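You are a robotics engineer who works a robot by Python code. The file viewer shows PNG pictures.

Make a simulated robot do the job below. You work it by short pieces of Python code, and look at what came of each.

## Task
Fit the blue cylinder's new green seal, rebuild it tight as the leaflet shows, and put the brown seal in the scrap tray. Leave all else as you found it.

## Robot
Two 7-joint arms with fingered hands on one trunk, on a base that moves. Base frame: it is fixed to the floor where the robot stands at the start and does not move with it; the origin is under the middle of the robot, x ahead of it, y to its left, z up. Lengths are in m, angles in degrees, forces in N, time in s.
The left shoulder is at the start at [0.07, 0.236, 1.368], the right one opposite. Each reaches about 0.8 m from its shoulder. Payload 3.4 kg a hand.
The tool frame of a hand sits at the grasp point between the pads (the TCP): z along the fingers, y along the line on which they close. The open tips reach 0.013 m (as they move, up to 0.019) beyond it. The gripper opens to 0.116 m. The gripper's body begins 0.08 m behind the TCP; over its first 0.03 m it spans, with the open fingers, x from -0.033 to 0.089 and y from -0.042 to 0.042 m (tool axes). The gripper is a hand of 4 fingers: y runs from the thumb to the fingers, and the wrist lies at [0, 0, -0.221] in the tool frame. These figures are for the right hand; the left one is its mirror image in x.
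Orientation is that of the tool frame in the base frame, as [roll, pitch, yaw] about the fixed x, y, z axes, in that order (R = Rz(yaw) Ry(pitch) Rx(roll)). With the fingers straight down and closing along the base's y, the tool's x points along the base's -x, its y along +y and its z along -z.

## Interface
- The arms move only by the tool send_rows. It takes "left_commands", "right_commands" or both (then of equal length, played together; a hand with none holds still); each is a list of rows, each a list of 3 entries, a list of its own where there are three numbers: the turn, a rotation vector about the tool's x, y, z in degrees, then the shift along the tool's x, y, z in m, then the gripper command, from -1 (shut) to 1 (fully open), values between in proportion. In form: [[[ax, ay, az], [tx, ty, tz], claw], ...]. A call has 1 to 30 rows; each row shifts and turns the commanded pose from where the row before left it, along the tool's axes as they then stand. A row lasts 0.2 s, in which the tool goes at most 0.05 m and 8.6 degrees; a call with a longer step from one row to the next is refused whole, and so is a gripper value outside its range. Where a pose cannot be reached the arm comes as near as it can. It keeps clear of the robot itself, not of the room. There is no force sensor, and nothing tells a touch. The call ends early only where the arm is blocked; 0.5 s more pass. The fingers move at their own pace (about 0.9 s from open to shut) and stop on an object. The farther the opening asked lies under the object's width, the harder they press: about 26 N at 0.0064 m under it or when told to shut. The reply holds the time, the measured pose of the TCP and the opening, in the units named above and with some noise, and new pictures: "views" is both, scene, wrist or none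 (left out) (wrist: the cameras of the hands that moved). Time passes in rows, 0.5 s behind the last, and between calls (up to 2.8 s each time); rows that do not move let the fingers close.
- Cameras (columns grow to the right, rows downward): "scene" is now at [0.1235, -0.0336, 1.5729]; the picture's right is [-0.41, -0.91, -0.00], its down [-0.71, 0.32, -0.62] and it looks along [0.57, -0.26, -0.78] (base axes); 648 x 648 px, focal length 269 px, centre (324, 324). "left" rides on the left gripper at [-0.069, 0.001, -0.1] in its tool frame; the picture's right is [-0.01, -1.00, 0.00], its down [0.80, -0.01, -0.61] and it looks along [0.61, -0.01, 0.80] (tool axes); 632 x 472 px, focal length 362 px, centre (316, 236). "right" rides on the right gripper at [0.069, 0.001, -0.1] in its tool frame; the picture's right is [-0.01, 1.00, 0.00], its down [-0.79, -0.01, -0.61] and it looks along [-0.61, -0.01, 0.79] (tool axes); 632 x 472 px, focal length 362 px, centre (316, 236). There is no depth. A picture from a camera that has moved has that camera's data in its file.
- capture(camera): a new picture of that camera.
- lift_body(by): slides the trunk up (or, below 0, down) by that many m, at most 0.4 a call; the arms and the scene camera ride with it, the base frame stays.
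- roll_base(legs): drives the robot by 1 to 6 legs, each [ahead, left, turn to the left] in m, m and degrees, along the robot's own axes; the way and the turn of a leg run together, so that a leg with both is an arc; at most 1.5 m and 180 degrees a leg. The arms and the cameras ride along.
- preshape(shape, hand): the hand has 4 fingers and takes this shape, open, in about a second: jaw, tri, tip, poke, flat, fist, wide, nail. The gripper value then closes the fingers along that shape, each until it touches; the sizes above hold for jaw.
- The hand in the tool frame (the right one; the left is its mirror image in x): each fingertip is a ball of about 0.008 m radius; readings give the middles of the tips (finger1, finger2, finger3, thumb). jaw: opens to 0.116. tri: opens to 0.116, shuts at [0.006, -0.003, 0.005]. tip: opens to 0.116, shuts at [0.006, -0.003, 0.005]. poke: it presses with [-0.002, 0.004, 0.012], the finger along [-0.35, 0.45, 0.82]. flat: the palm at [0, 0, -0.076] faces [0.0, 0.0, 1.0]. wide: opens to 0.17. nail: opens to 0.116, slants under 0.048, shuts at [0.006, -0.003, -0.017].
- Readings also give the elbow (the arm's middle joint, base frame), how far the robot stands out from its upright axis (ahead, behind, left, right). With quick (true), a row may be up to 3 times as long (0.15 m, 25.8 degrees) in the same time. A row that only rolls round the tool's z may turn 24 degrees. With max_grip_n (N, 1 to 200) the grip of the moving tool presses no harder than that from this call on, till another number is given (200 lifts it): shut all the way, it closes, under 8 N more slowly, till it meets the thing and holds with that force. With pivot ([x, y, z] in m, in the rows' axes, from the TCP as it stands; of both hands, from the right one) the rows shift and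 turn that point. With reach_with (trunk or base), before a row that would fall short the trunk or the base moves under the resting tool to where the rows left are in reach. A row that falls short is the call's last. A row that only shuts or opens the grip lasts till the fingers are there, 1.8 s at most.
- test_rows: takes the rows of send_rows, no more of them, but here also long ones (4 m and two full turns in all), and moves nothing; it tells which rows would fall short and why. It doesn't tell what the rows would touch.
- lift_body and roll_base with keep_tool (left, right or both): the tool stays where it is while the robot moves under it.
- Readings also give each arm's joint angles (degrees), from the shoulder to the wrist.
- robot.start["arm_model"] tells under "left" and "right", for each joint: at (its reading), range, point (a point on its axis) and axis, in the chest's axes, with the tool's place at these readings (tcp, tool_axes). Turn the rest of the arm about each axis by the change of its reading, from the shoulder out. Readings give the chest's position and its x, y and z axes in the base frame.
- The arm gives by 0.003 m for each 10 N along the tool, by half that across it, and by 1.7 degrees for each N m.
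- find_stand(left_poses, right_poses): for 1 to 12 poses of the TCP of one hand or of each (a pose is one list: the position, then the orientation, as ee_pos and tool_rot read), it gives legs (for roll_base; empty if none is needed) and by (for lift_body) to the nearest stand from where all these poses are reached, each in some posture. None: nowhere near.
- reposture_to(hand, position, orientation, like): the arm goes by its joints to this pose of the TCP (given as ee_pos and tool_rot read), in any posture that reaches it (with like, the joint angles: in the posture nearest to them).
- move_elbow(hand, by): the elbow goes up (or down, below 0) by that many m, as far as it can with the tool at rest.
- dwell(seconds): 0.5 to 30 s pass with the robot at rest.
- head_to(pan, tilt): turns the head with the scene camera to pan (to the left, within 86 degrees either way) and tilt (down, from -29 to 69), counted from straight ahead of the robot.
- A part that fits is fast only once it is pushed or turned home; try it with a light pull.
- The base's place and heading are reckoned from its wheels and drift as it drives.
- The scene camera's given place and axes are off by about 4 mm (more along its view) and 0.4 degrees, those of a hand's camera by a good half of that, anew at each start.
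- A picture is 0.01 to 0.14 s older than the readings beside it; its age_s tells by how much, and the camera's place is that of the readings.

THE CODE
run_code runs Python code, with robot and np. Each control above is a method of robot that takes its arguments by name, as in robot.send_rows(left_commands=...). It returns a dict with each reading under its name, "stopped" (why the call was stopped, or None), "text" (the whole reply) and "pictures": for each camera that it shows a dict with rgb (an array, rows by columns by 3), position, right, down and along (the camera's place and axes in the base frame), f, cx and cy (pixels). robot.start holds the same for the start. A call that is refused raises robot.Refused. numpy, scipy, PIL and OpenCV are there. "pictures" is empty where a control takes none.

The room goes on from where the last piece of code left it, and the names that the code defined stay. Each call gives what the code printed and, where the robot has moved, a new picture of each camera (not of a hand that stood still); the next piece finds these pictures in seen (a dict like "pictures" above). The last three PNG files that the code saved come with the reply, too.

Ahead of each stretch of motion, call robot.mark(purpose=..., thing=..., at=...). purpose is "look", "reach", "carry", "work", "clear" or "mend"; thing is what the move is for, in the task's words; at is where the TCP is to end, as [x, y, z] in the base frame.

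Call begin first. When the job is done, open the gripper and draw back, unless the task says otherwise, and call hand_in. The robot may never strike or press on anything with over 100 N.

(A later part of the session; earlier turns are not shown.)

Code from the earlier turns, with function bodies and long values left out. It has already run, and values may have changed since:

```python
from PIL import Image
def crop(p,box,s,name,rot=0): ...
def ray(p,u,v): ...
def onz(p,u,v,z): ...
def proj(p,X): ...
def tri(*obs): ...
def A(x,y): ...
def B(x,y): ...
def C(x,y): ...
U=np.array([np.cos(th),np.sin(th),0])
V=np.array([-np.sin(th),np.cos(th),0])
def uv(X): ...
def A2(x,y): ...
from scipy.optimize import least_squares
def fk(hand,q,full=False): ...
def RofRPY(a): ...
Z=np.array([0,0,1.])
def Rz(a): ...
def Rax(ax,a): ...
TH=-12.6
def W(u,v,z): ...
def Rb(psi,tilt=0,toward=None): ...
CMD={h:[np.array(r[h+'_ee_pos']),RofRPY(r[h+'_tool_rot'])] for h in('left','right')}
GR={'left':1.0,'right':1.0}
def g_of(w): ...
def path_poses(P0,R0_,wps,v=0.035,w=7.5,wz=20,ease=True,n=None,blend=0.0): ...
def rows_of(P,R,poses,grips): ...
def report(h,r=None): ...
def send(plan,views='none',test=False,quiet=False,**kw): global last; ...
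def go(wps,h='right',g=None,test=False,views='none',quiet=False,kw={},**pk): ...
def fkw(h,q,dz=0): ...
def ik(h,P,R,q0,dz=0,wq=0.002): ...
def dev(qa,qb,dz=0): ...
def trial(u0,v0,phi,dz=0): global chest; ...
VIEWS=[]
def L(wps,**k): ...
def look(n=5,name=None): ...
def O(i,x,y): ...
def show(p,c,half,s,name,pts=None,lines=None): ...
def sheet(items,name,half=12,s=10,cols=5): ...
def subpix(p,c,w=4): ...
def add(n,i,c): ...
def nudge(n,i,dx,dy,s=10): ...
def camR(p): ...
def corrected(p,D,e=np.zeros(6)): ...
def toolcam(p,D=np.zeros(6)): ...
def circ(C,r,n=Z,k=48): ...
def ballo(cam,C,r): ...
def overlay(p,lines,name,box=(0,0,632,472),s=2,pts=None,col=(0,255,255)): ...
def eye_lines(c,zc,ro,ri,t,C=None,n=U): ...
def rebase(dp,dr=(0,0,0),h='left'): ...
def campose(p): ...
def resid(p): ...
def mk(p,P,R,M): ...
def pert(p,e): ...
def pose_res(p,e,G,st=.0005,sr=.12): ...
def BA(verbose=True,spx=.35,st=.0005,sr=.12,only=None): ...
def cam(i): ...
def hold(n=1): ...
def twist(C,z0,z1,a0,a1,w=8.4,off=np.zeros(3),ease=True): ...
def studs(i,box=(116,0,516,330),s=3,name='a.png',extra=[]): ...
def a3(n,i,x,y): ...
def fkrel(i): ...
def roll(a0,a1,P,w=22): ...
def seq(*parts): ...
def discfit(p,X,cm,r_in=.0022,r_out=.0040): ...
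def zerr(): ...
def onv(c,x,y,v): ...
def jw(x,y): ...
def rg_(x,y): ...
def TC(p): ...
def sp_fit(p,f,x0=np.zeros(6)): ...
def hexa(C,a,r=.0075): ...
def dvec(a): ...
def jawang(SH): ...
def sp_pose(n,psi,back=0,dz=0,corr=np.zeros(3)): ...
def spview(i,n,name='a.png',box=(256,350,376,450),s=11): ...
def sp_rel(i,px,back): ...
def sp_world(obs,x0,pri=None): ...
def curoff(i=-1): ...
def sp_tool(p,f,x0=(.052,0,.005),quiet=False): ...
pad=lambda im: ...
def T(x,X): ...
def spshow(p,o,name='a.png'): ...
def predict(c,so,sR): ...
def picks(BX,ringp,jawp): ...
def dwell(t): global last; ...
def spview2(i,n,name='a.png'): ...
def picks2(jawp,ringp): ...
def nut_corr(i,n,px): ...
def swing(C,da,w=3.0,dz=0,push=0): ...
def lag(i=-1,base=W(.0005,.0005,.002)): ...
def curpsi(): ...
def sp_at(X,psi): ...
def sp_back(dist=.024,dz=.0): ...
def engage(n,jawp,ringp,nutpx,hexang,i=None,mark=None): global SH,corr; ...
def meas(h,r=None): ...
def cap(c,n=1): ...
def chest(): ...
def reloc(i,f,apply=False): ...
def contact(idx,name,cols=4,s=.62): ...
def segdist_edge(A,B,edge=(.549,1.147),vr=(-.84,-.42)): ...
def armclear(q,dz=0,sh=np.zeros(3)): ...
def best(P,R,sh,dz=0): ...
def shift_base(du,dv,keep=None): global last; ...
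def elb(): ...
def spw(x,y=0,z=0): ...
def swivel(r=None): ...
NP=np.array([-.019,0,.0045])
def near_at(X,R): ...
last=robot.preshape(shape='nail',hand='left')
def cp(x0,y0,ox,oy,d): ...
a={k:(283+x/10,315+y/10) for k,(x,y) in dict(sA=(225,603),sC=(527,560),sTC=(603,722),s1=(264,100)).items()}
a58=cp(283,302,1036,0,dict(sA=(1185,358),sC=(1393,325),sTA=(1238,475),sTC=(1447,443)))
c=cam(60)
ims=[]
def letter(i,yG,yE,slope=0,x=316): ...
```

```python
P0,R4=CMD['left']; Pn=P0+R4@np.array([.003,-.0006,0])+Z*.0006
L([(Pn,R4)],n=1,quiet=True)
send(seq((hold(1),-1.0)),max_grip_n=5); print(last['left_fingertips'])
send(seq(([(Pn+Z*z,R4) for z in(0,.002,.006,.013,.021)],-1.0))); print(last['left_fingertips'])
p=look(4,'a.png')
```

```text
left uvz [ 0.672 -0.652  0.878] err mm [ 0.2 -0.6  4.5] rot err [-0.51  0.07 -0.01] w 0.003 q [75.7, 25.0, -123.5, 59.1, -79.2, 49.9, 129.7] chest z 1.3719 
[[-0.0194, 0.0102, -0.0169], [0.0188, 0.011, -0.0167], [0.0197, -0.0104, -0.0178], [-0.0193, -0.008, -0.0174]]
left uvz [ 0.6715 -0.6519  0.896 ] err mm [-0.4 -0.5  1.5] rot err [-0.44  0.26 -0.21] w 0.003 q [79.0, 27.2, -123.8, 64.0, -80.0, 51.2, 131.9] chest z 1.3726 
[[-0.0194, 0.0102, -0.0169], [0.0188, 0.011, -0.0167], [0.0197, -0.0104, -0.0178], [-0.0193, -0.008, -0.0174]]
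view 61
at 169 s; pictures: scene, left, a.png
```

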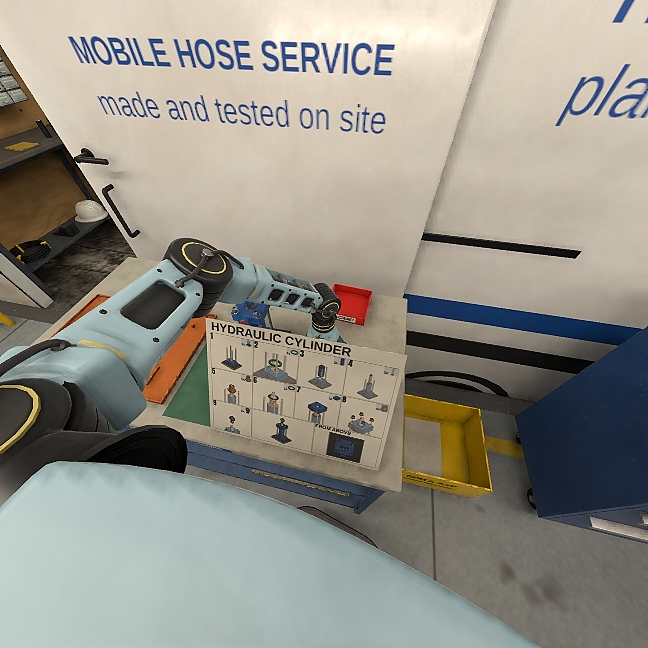

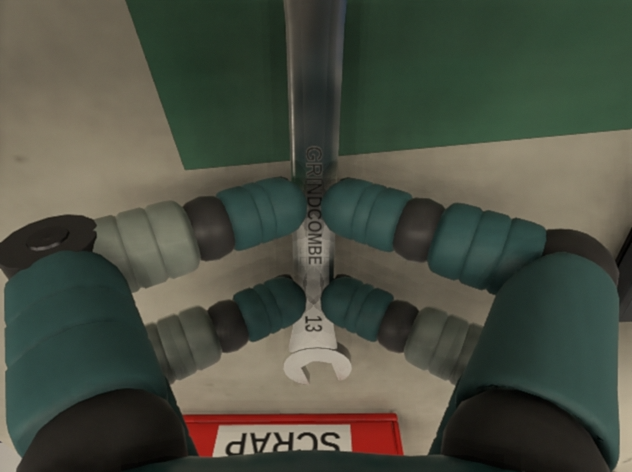

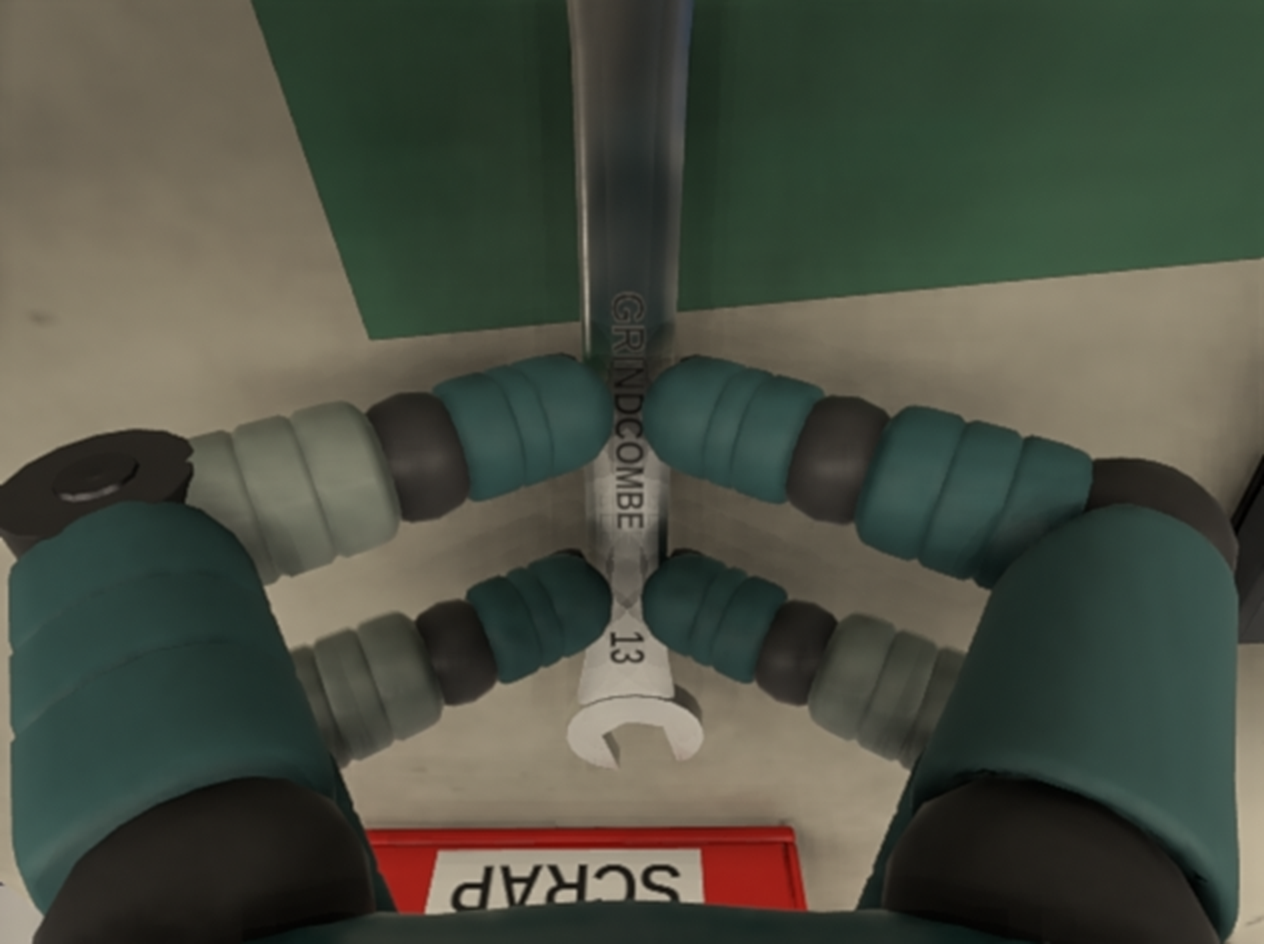

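```python
print(letter(61,146.5,264.3,0))
G_,E_=letter(61,146.5,264.3,0); xs=(E_[0]+62.6)/1000; print('seat at tool x',xs)
Pl=W(.500,-.196+xs,.8845)
wps=[(W(.675,-.65,.98),Rb(165)),(W(.675,-.635,1.13),Rb(135)),(W(.665,-.58,1.195),Rb(118)),(W(.62,-.37,1.195),Rb(98)),(W(.53,-.19,1.06),Rb(90)),(Pl+Z*.045,Rb(90))]
poses=path_poses(*CMD['left'],wps,v=.042,w=7,blend=1.3)
poses+=path_poses(*poses[-1],[(Pl+Z*.008,Rb(90))],n=3,ease=False)
print(len(poses),[uv(P).round(3).tolist() for P,R in poses])
t=send(seq((poses[:30],-1.0)),test=True)
```

```text
(array([-32.7, -12.1]), array([  7.4, -12.1]))
seat at tool x 0.07
28 [[0.673, -0.651, 0.913], [0.674, -0.65, 0.948], [0.675, -0.648, 0.986], [0.675, -0.646, 1.022], [0.675, -0.642, 1.056], [0.675, -0.639, 1.091], [0.674, -0.63, 1.123], [0.671, -0.615, 1.152], [0.667, -0.591, 1.176], [0.661, -0.561, 1.19], [0.653, -0.524, 1.195], [0.644, -0.484, 1.195], [0.636, -0.443, 1.195], [0.627, -0.404, 1.193], [0.615, -0.367, 1.184], [0.602, -0.334, 1.168], [0.587, -0.303, 1.145], [0.571, -0.273, 1.122], [0.556, -0.242, 1.099], [0.541, -0.213, 1.075], [0.529, -0.188, 1.046], [0.519, -0.167, 1.013], [0.511, -0.149, 0.977], [0.504, -0.134, 0.946], [0.5, -0.126, 0.93], [0.5, -0.126, 0.917], [0.5, -0.126, 0.905], [0.5, -0.126, 0.892]]
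every row is in reach
left fingertips at the last pose, as now bent (base frame): [[0.454, -0.212, 0.91], [0.445, -0.248, 0.91], [0.465, -0.253, 0.91], [0.473, -0.216, 0.91]]
at 169 s; pictures: scene
```

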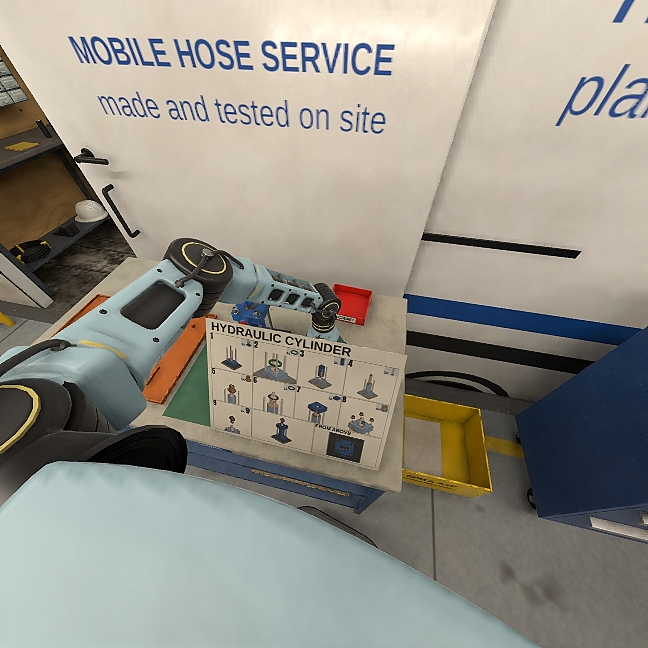

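```python
robot.mark(purpose='mend',thing='spanner: lay it on the tray rails for a grip at its ring',at=Pl.tolist())
send(seq((poses,-1.0))); elb(); p=look(4,'a.png')
c=cam(len(VIEWS)-1)
rails=[np.array([W(.471,v,.894),W(.529,v,.894)]) for v in(-.0993,-.1895)]
overlay(c,[proj(c,r) for r in rails],'a.png')
```

```text
left uvz [ 0.502  -0.1247  0.8922] err mm [ 2.   1.3 -0.3] rot err [-0.22 -0.05 -0.12] w 0.0 q [70.7, 76.3, -144.4, 46.1, -25.0, 42.1, -47.0] chest z 1.371 
elbow [ 0.355 -0.298  1.324] wrist [ 0.502 -0.124  1.113] forearm-leaflet 0.252
view 62
at 175 s; pictures: scene, left, a.png
```

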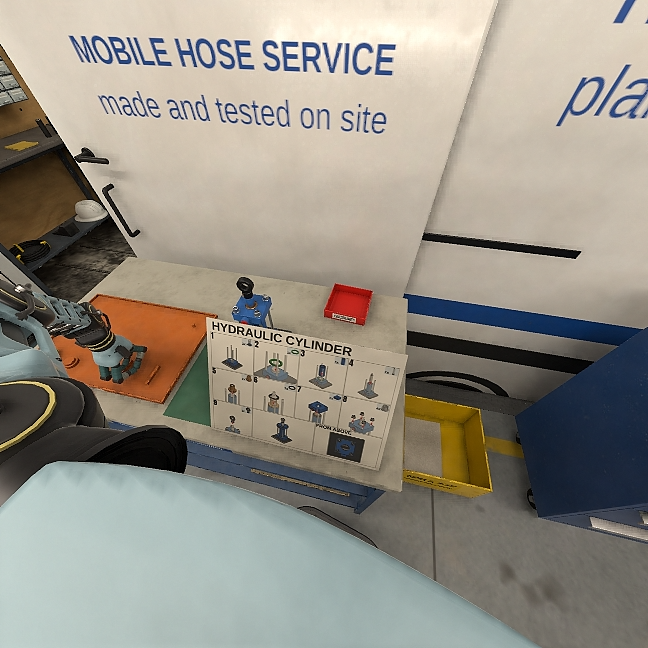

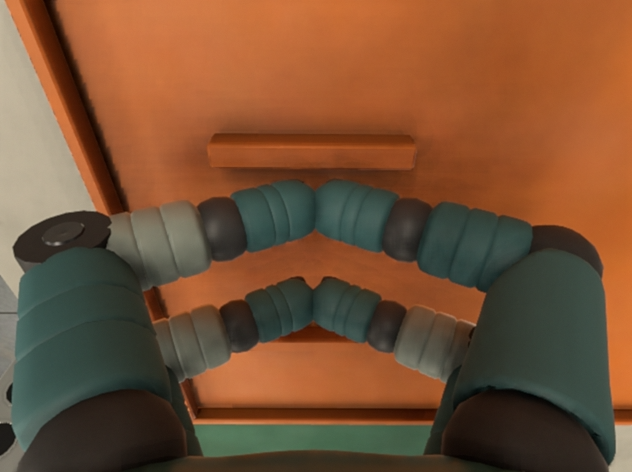

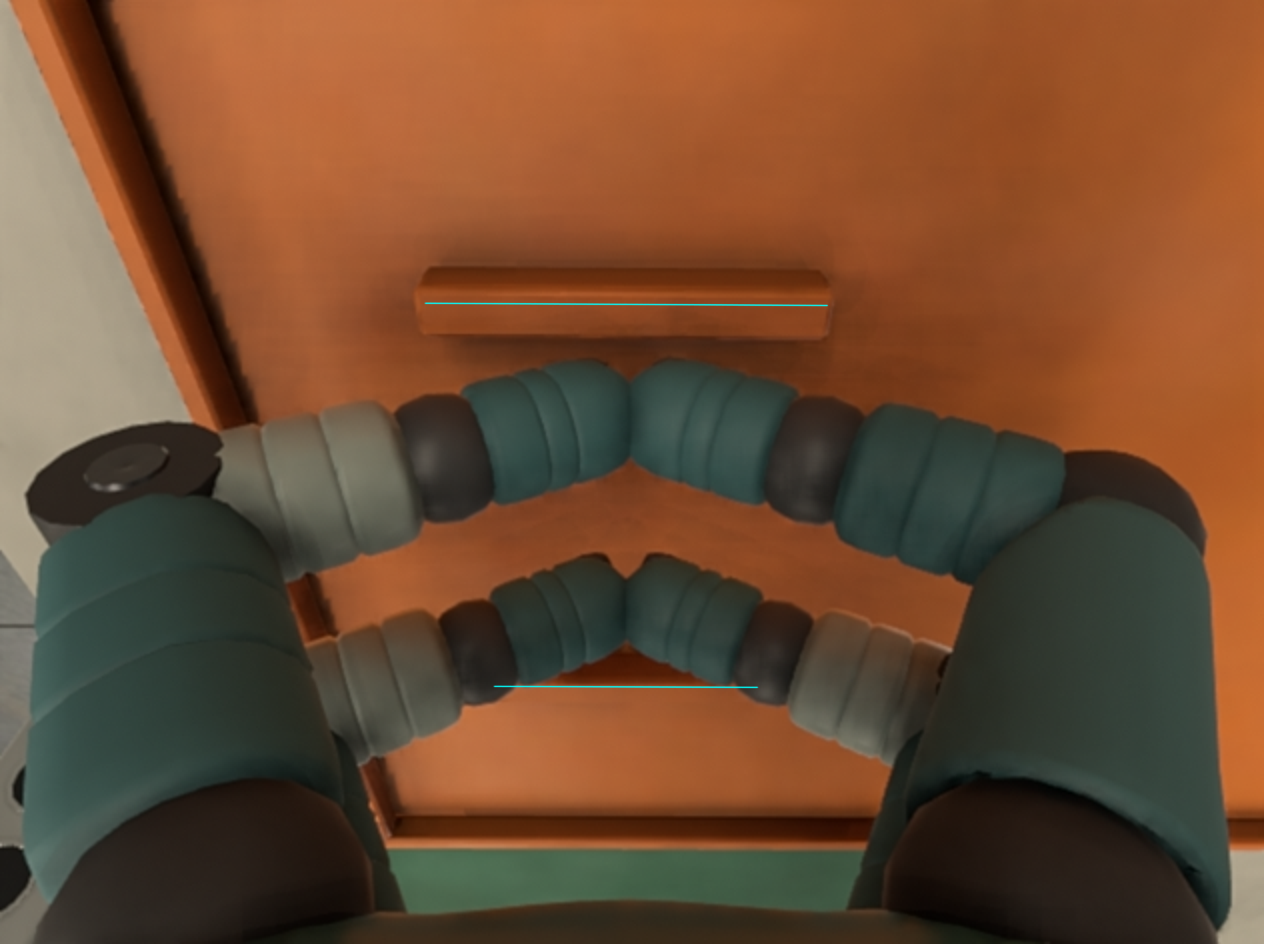

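```python
s=cap('scene',8); overlay(s,[],'a.png',(150,250,420,450),5.5)
r=cap('right',3); Image.fromarray(r['rgb']).resize((1264,944),Image.LANCZOS).save('b.png')
Image.fromarray(s['rgb']).resize((1296,1296),Image.LANCZOS).save('c.png')
```

```text
at 175 s; pictures: a.png, b.png, c.png
```

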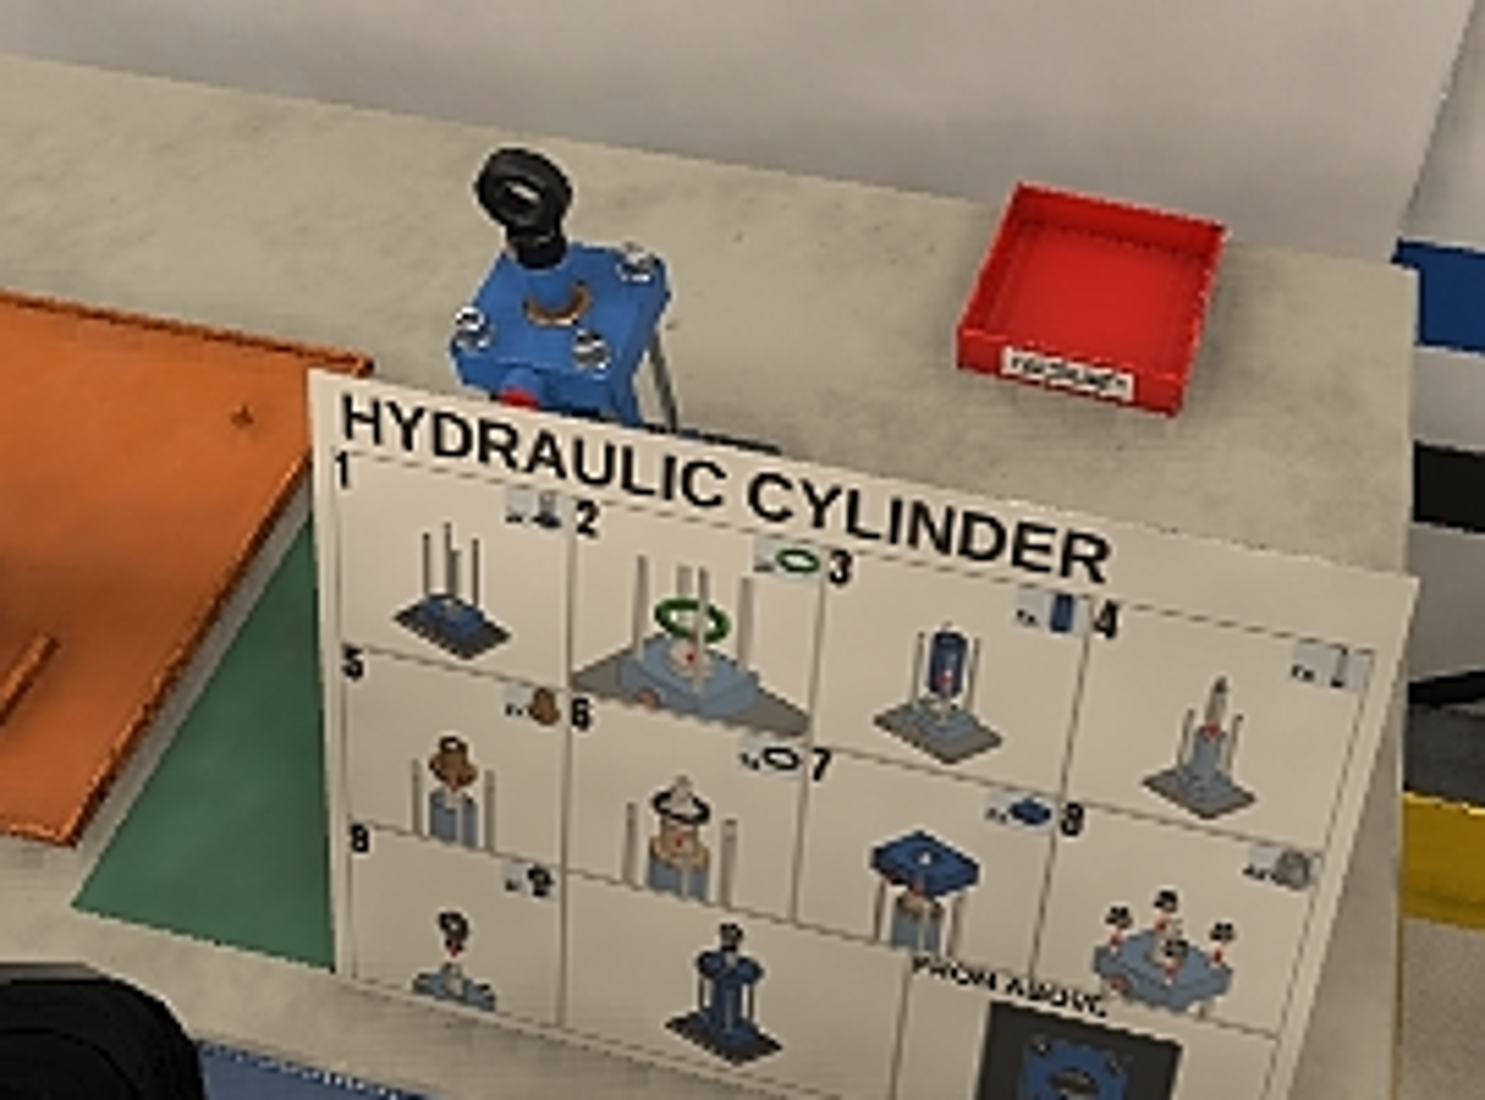

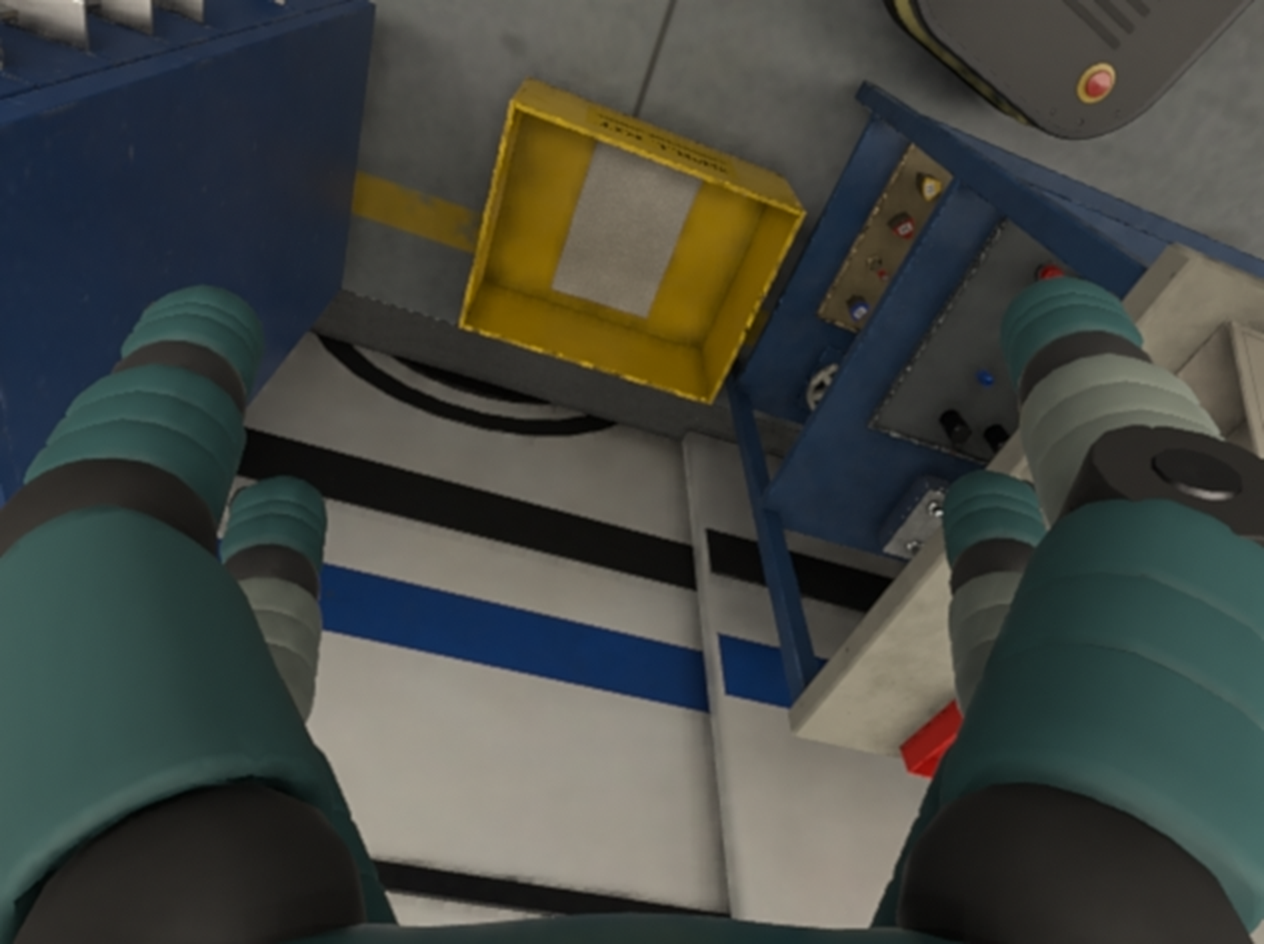

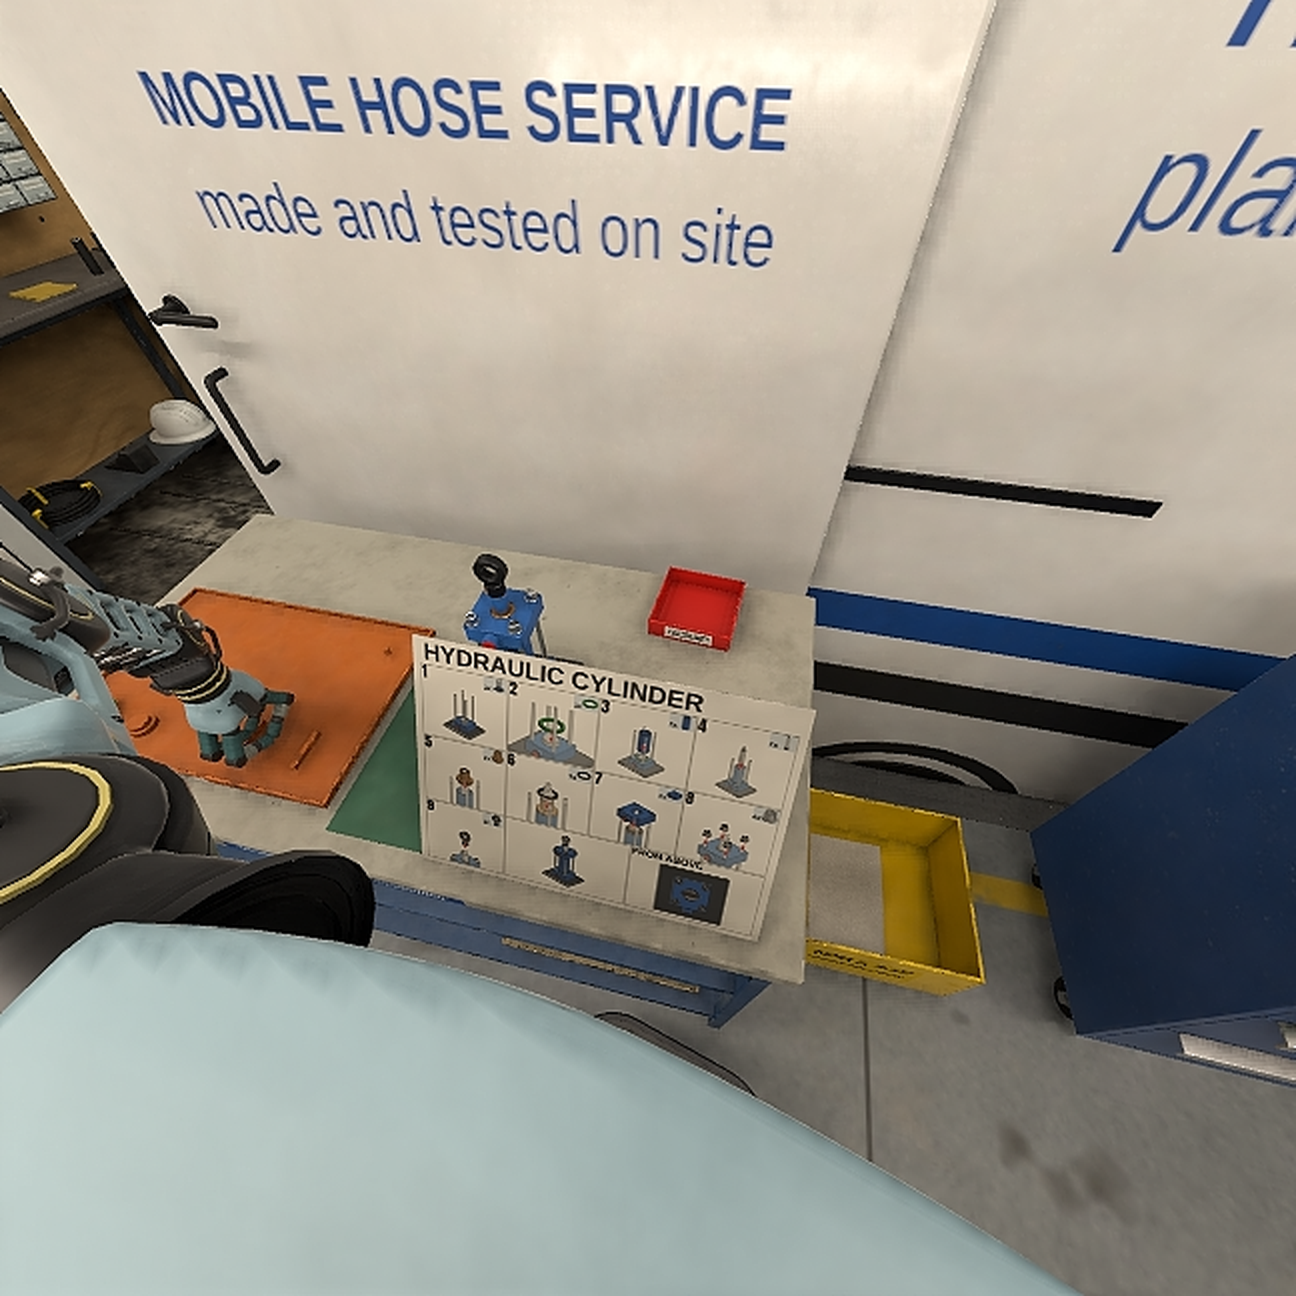

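```python
Pk=W(.715,-.59,1.20)
robot.mark(purpose='mend',thing='dropped spanner behind the leaflet',at=Pk.tolist())
L([(W(.52,-.16,1.02),Rb(88)),(W(.62,-.33,1.21),Rb(55)),(W(.68,-.48,1.22),Rb(22)),(Pk,Rb(0))],v=.046,w=8,blend=1.5,g=1.0)
last=robot.preshape(shape='jaw',hand='left'); GR['left']=1.0; elb(); print(swivel())
p=look(6,'a.png')
```

```text
left uvz [ 0.713  -0.5895  1.2028] err mm [-2.   0.5  2.8] rot err [-0.08  0.12  0.08] w 0.1156 q [96.0, 47.6, -89.6, 78.6, -86.9, 95.2, -46.4] chest z 1.3748 
elbow [ 0.469 -0.401  1.394] wrist [ 0.714 -0.588  1.424] forearm-leaflet 0.255
(np.float64(91.0), np.float64(0.16), np.float64(0.483))
view 63
at 180 s; pictures: scene, left, a.png
```

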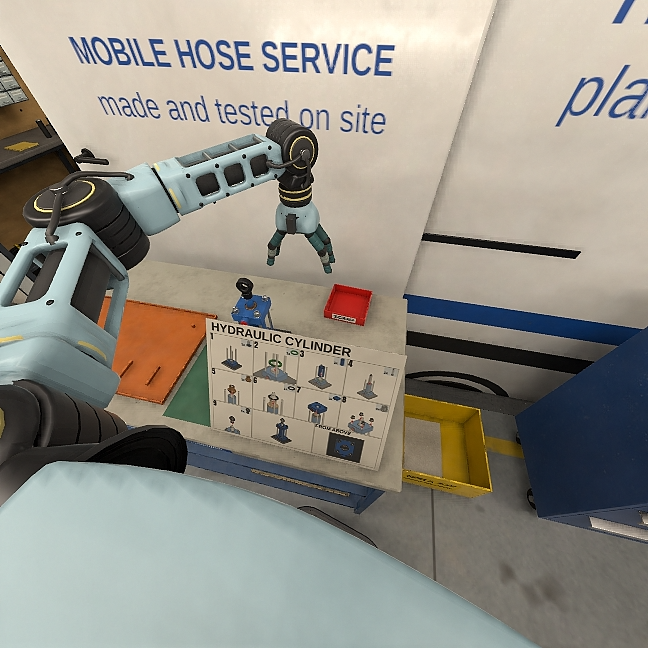

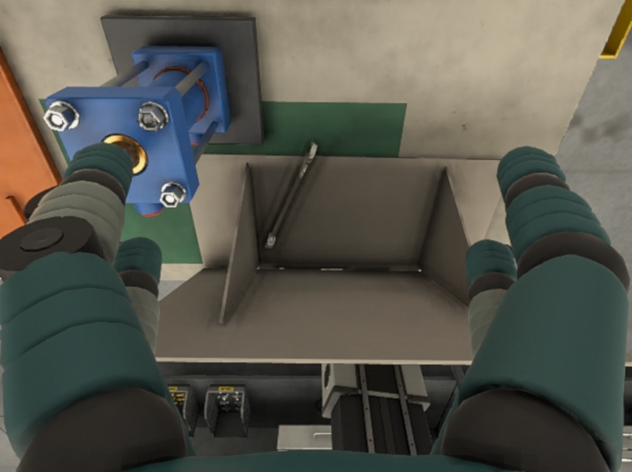

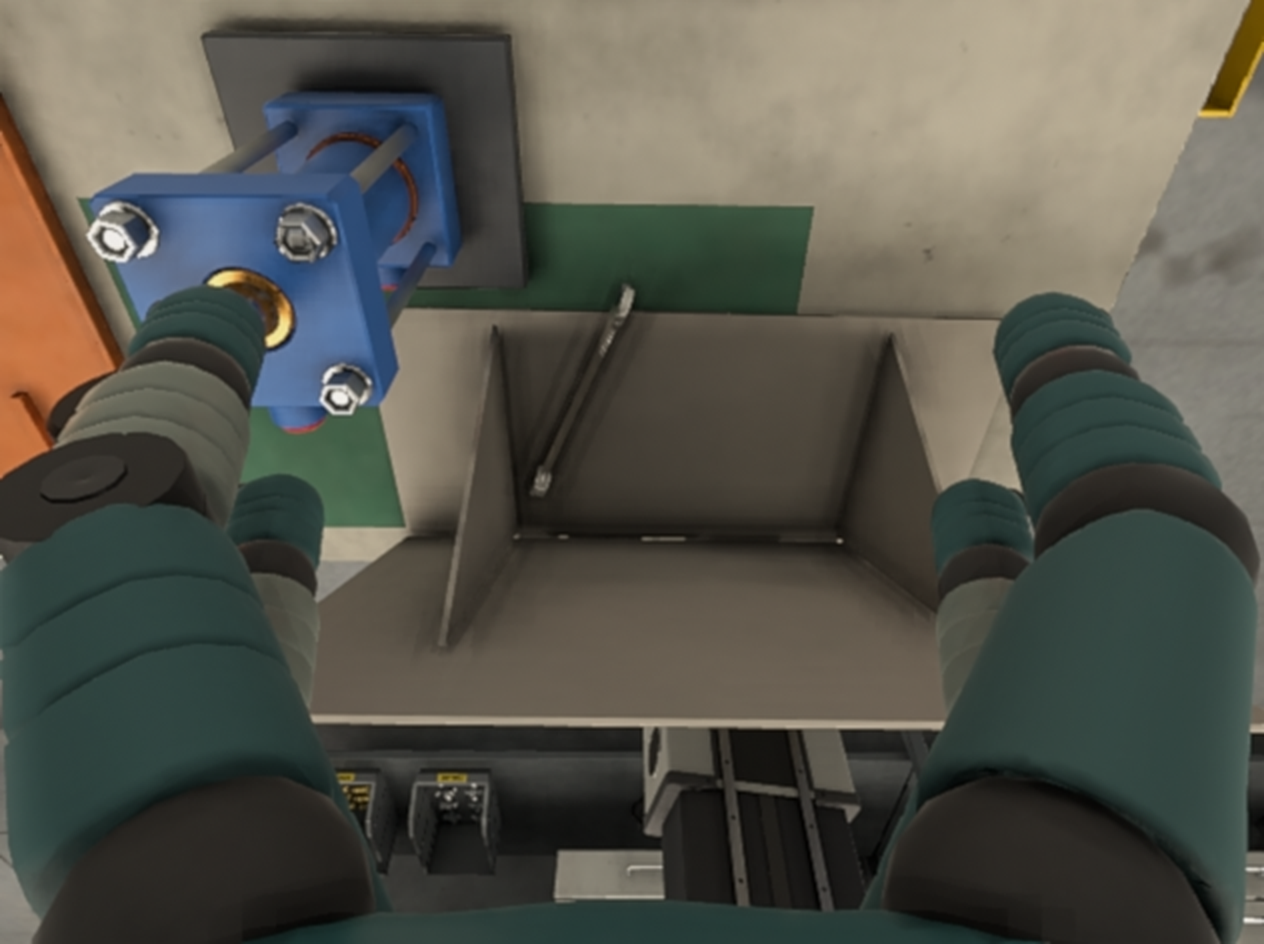

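```python
p=VIEWS[63]; p['load']=5
im=overlay(p,[],None,(250,130,330,260),8).astype(float); im=(255*(im/255)**.7).astype(np.uint8)
ims=[overlay(p,[],None,(x-16,y-16,x+16,y+16),10) for (x,y) in[(55,120),(150,119),(170,199)]]
Image.fromarray(np.hstack([im,np.vstack(ims+[np.zeros((80,320,3),np.uint8)])])).save('a.png')
```

```text
at 180 s; pictures: a.png
```

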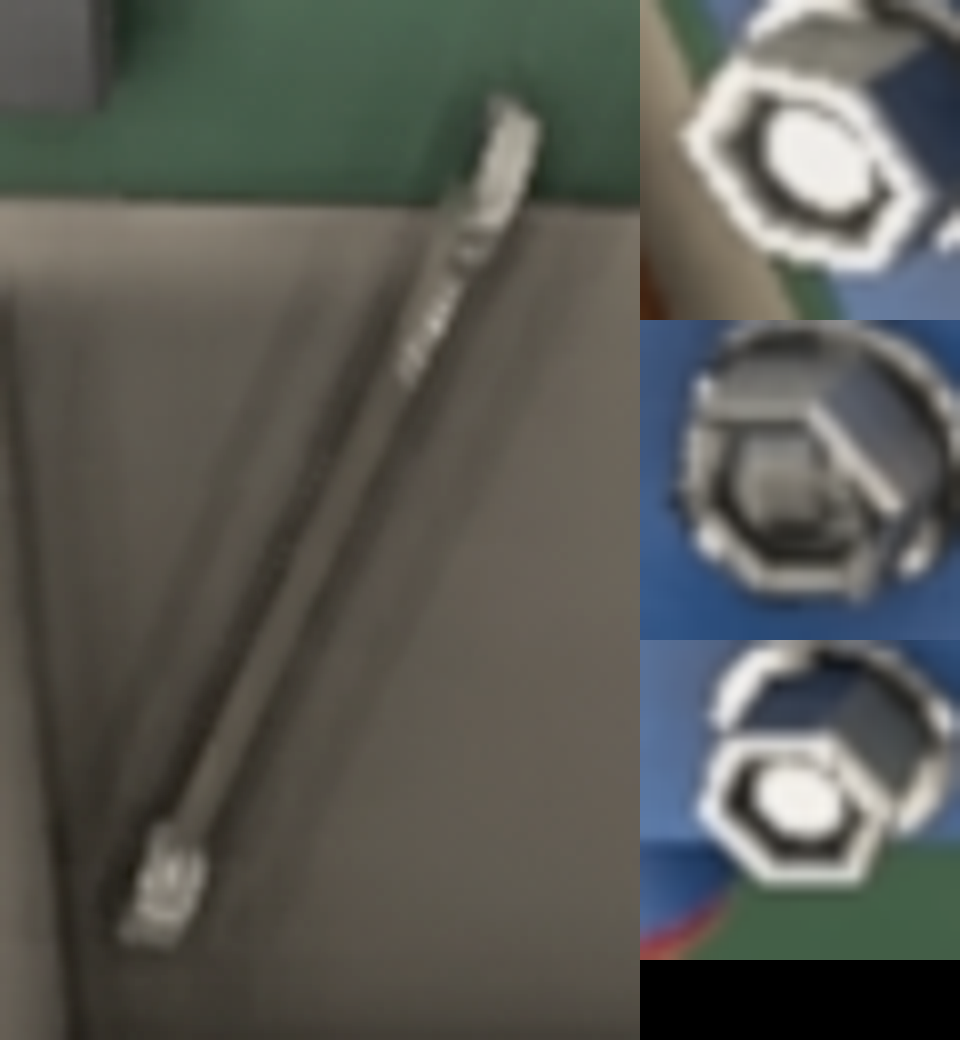

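```python
f63=dict(BL=(39+(818-640)/10,104+15.8),BR=(134+(780-640)/10,103+(485-320)/10,.6),FR=(154+(800-640)/10,183+(802-640)/10),matBR=subpix(p,(406.5,103.5)))
reloc(63,f63,True); c=cam(63)
ring=onz(c,250+168/8,130+885/8,.895); s1=onz(c,250+400/8,130+385/8,.903); tip=onz(c,250+518/8,130+115/8,.905); print(uv(ring),uv(s1),uv(tip))
d=ring-s1; az=np.degrees(np.arctan2(d@V,d@U)); print(az,np.linalg.norm((ring-tip)[:2]))
seat=ring-dvec(az)*.15; print(uv(seat))
print('base plate corners',[uv(onz(c,*q,.893)).round(3) for q in[(101,17),(255,18),(263,143)]], 'gusset',uv(onz(c,247.5,163,.885)))
```

```text
shift mm [0.3 0.2 0.6] rot [-0.01 -0.02 -0.04] res [-0.6 -0.6  1.8  1.7 -1.2  0.1  0.7 -0.7  0.9 -0.2 -0.3]
true [ 0.7135 -0.5897  1.2032] cmd [ 0.715 -0.59   1.2  ] rot vs cmd [-0.21  0.03  0.09]
[ 0.4638 -0.5291  0.895 ] [ 0.5686 -0.5725  0.903 ] [ 0.6136 -0.5903  0.905 ]
157.5311741897608 0.16185307788140832
[ 0.6024 -0.5865  0.895 ]
base plate corners [array([ 0.737, -0.382,  0.893]), array([ 0.738, -0.531,  0.893]), array([ 0.61 , -0.529,  0.893])] gusset [ 0.5796 -0.5063  0.885 ]
at 180 s; pictures: none, as the robot has not moved
```

```python
R1=Rb(az-180,22,az); X=seat+dvec(az)*.020; X[2]=.8937
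t1=near_at(X-dvec(az)*.04+Z*.085,R1)
robot.mark(purpose='mend',thing='dropped spanner: pinch its flat faces at the neck',at=t1[0].tolist())
poses=path_poses(*CMD['left'],[(W(.66,-.60,1.07),Rb(az-175,12,az)),t1],v=.035,w=7,blend=1.5)
send(seq((poses,g_of(.03)))); elb(); print(swivel())
last=robot.move_elbow(hand='left',by=.2); report('left'); elb(); print(swivel())
p=look(6,'a.png')
```

```text
left uvz [ 0.6067 -0.5874  0.9891] err mm [0.6 1.1 1.1] rot err [-0.32 -0.14 -0.21] w 0.0296 q [75.4, 42.1, -100.3, 76.8, -86.9, 87.6, -65.4] chest z 1.3743 
elbow [ 0.474 -0.422  1.311] wrist [ 0.682 -0.618  1.194] forearm-leaflet 0.107
(np.float64(81.6), np.float64(0.156), np.float64(0.488))
left uvz [ 0.6083 -0.5862  0.9891] err mm [2.2 2.3 1.1] rot err [-0.23  0.16 -0.37] w 0.0296 q [101.9, 27.9, -146.3, 76.8, -52.2, 66.2, -74.0] chest z 1.3705 
elbow [ 0.499 -0.477  1.398] wrist [ 0.685 -0.617  1.194] forearm-leaflet 0.132
(np.float64(41.9), np.float64(0.156), np.float64(0.488))
view 64
at 184 s; pictures: scene, left, a.png
```

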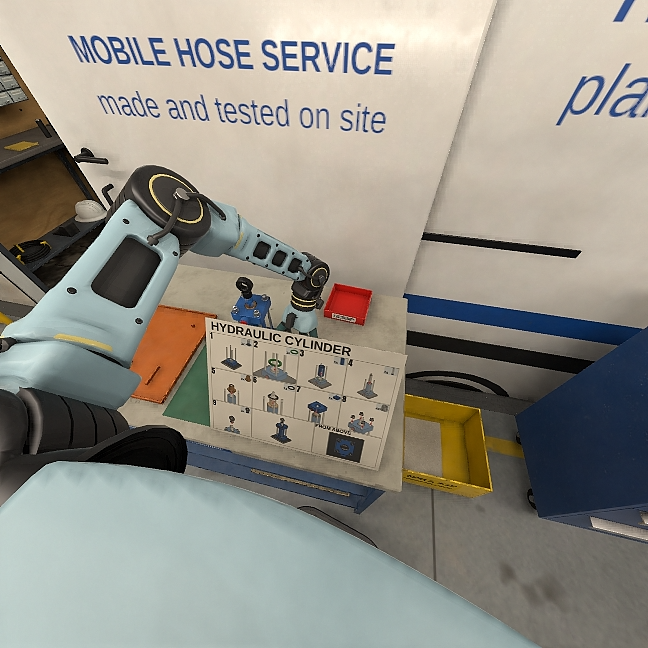

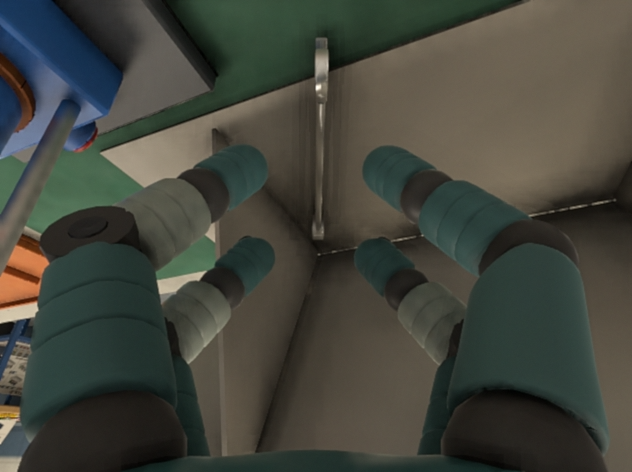

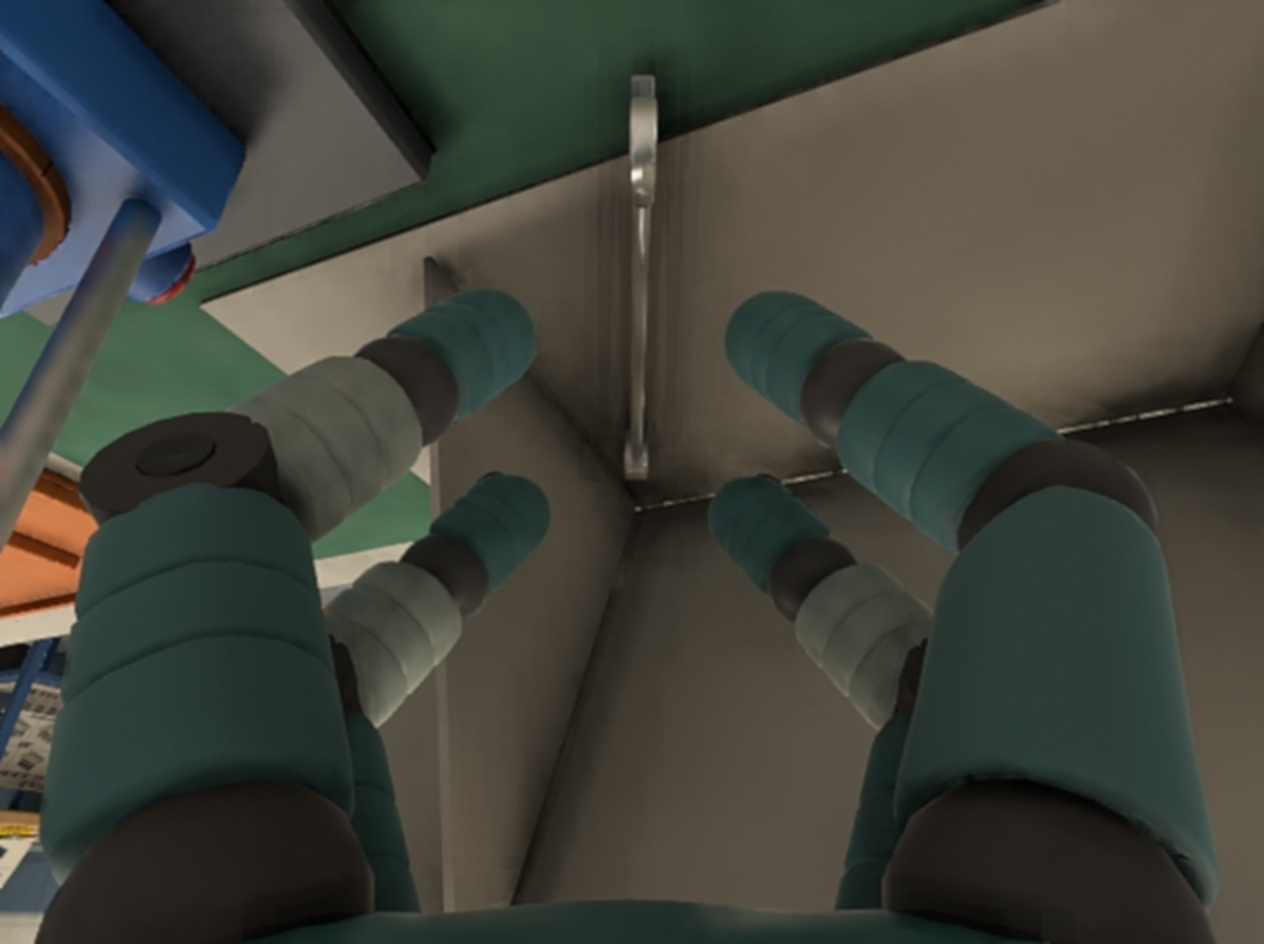

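```python
VIEWS[64]['load']=6; c4=cam(64)
h_=onz(c4,321.0,103,.903); r_=onz(c4,318.3,231,.895); print(uv(h_),uv(r_)); X2,e=tri((c,250+168/8,130+885/8),(c4,318.3,230)); print(uv(X2),e)
d=r_-h_; az=np.degrees(np.arctan2(d@V,d@U)); print(az)
bias=W(.001,.0015,.002)
X=h_+dvec(az)*.004; X[2]=.8940; R2=Rb(az-180,24,az)
t2=near_at(X,R2); t1=near_at(X-dvec(az)*.006+Z*.03,R2)
poses=path_poses(*CMD['left'],[t1,t2],v=.02,blend=.7)
send(seq((poses,g_of(.022)))); elb(); print(swivel()); p=look(6,'a.png'); print(uv(campose(p)[0]+campose(p)[1]@NP),uv(X))
```

```text
[ 0.5873 -0.5811  0.903 ] [ 0.4602 -0.5281  0.895 ]
[ 0.4651 -0.5297  0.897 ] [0.0004, 0.0004]
157.37677347948437
left uvz [ 0.5715 -0.5746  0.9064] err mm [3.3 0.5 2.6] rot err [-0.15  0.11 -0.15] w 0.0218 q [80.7, 34.6, -127.7, 72.7, -72.1, 68.4, -68.5] chest z 1.3703 
elbow [ 0.489 -0.453  1.317] wrist [ 0.655 -0.609  1.108] forearm-leaflet 0.059
(np.float64(58.3), np.float64(0.148), np.float64(0.499))
view 65
[ 0.5858 -0.5805  0.8941] [ 0.5836 -0.5796  0.894 ]
at 186 s; pictures: scene, left, a.png
```

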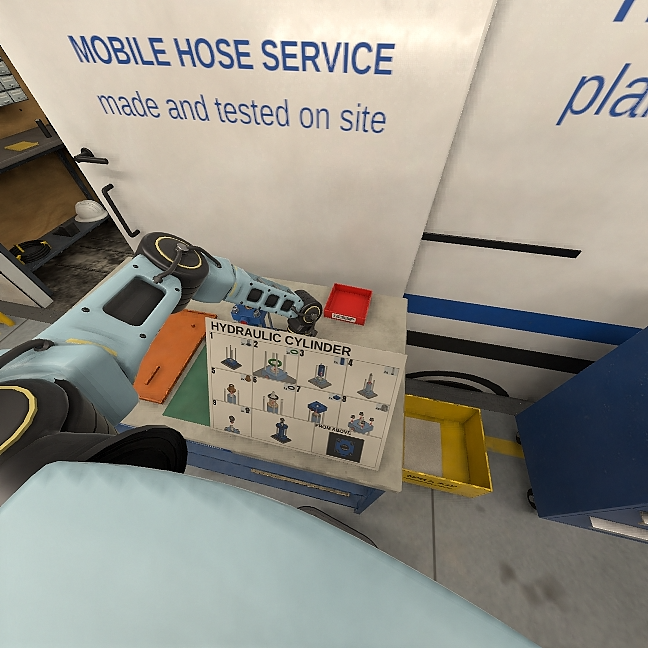

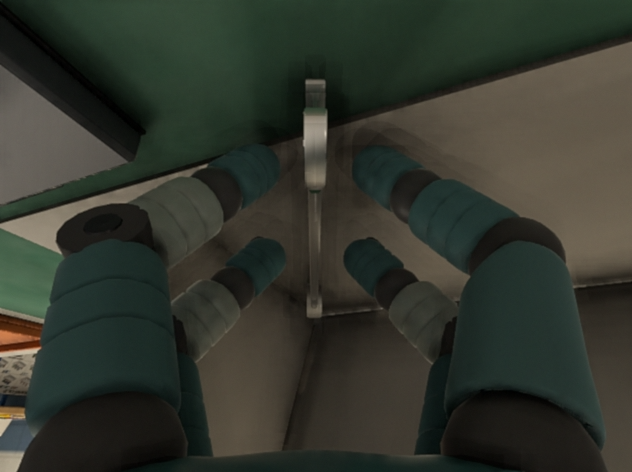

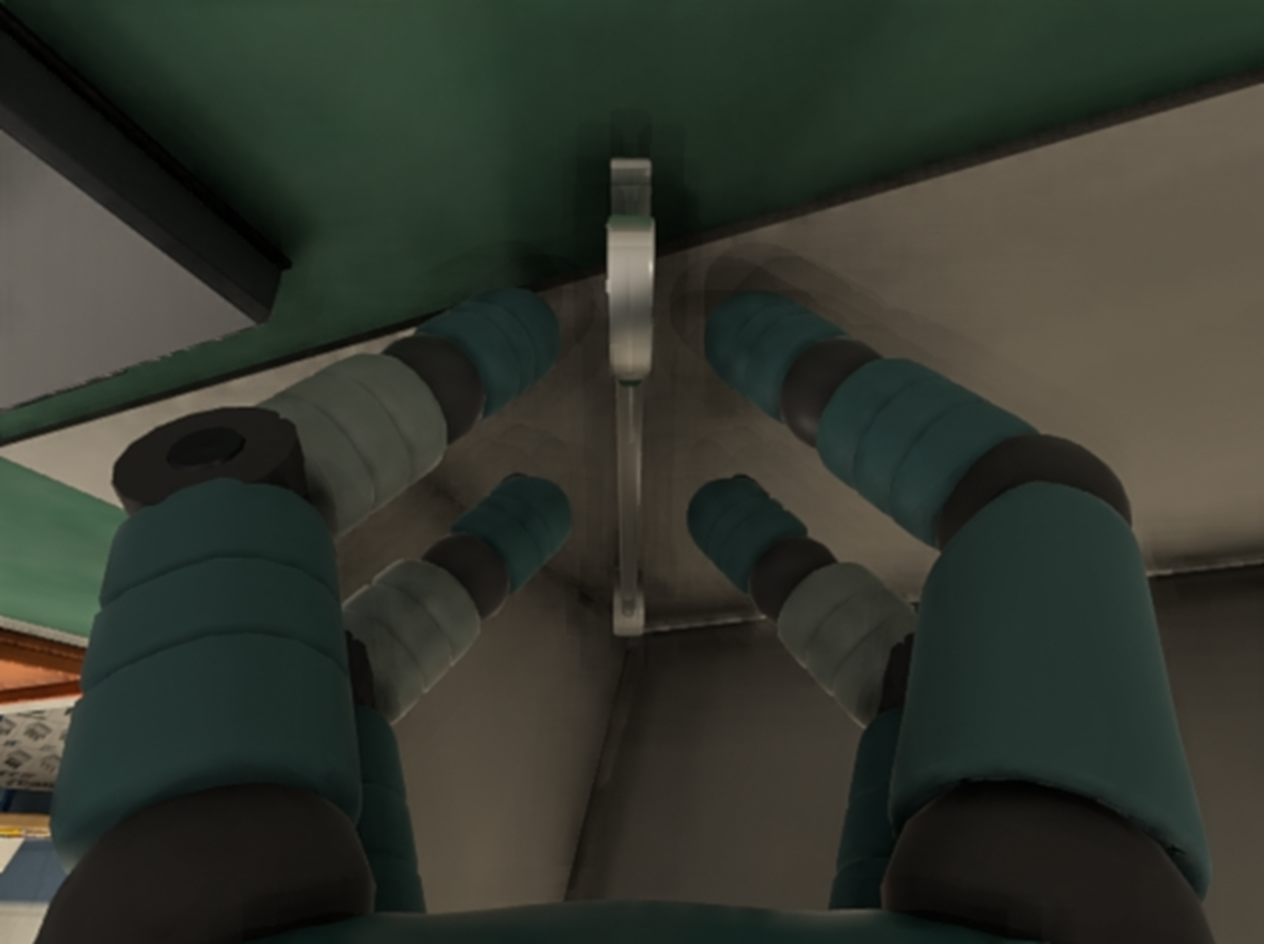

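```python
print('tips',uv(tri((cam(64),321.3,38),(cam(65),315.5,79.5))[0]))
P0,R2=CMD['left']; P1=P0+dvec(az)*.004
robot.mark(purpose='mend',thing='dropped spanner: draw it out from under the leaflet',at=W(.66,-.61,.905).tolist())
X0=P1+R2@NP; X1=X0-dvec(az)*.102+Z*.0015; R3=Rb(az-180,20,az); t3=(X1-R3@NP,R3)
poses=path_poses(P1,R2,[(P1-dvec(az)*.01+Z*.0015,R2),t3],v=.014,w=3)
t=send(seq(([(P1,R2)],g_of(.022)),(poses,-1.0)),test=True)
if 'every row' in t['text']:
    send(seq(([(P1,R2)],g_of(.022)),([(P1,R2)],-1.0)),max_grip_n=10); print(last['left_fingertips'])
    send(seq((poses,-1.0))); elb(); print(swivel(),last['left_fingertips']); p=look(6,'a.png')
```

```text
tips [ 0.6107 -0.5915  0.8896]
every row is in reach
left fingertips at the last pose, as now bent (base frame): [[0.534, -0.736, 0.895], [0.505, -0.715, 0.909], [0.483, -0.746, 0.909], [0.512, -0.767, 0.895]]
left uvz [ 0.5671 -0.5727  0.9064] err mm [2.6 0.9 2.6] rot err [-0.15  0.11 -0.15] w 0.0 q [79.8, 35.9, -125.9, 73.9, -74.2, 68.9, -67.7] chest z 1.3709 
[[-0.0195, 0.0089, 0.0051], [0.0182, 0.007, 0.0041], [0.0189, -0.0067, 0.0042], [-0.0189, -0.0082, 0.0047]]
left uvz [ 0.6617 -0.6131  0.9074] err mm [ 3.7 -0.6  3.2] rot err [-0.21  0.03  0.04] w 0.0 q [72.3, 17.3, -118.7, 36.1, -68.9, 76.1, -83.7] chest z 1.3709 
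elbow [ 0.49  -0.532  1.276] wrist [ 0.731 -0.641  1.115] forearm-leaflet 0.075
(np.float64(62.4), np.float64(0.062), np.float64(0.566)) [[-0.0195, 0.0089, 0.0051], [0.0192, 0.0036, 0.0031], [0.0191, -0.0043, 0.0028], [-0.0194, -0.0066, 0.0045]]
view 66
at 190 s; pictures: scene, left, a.png
```

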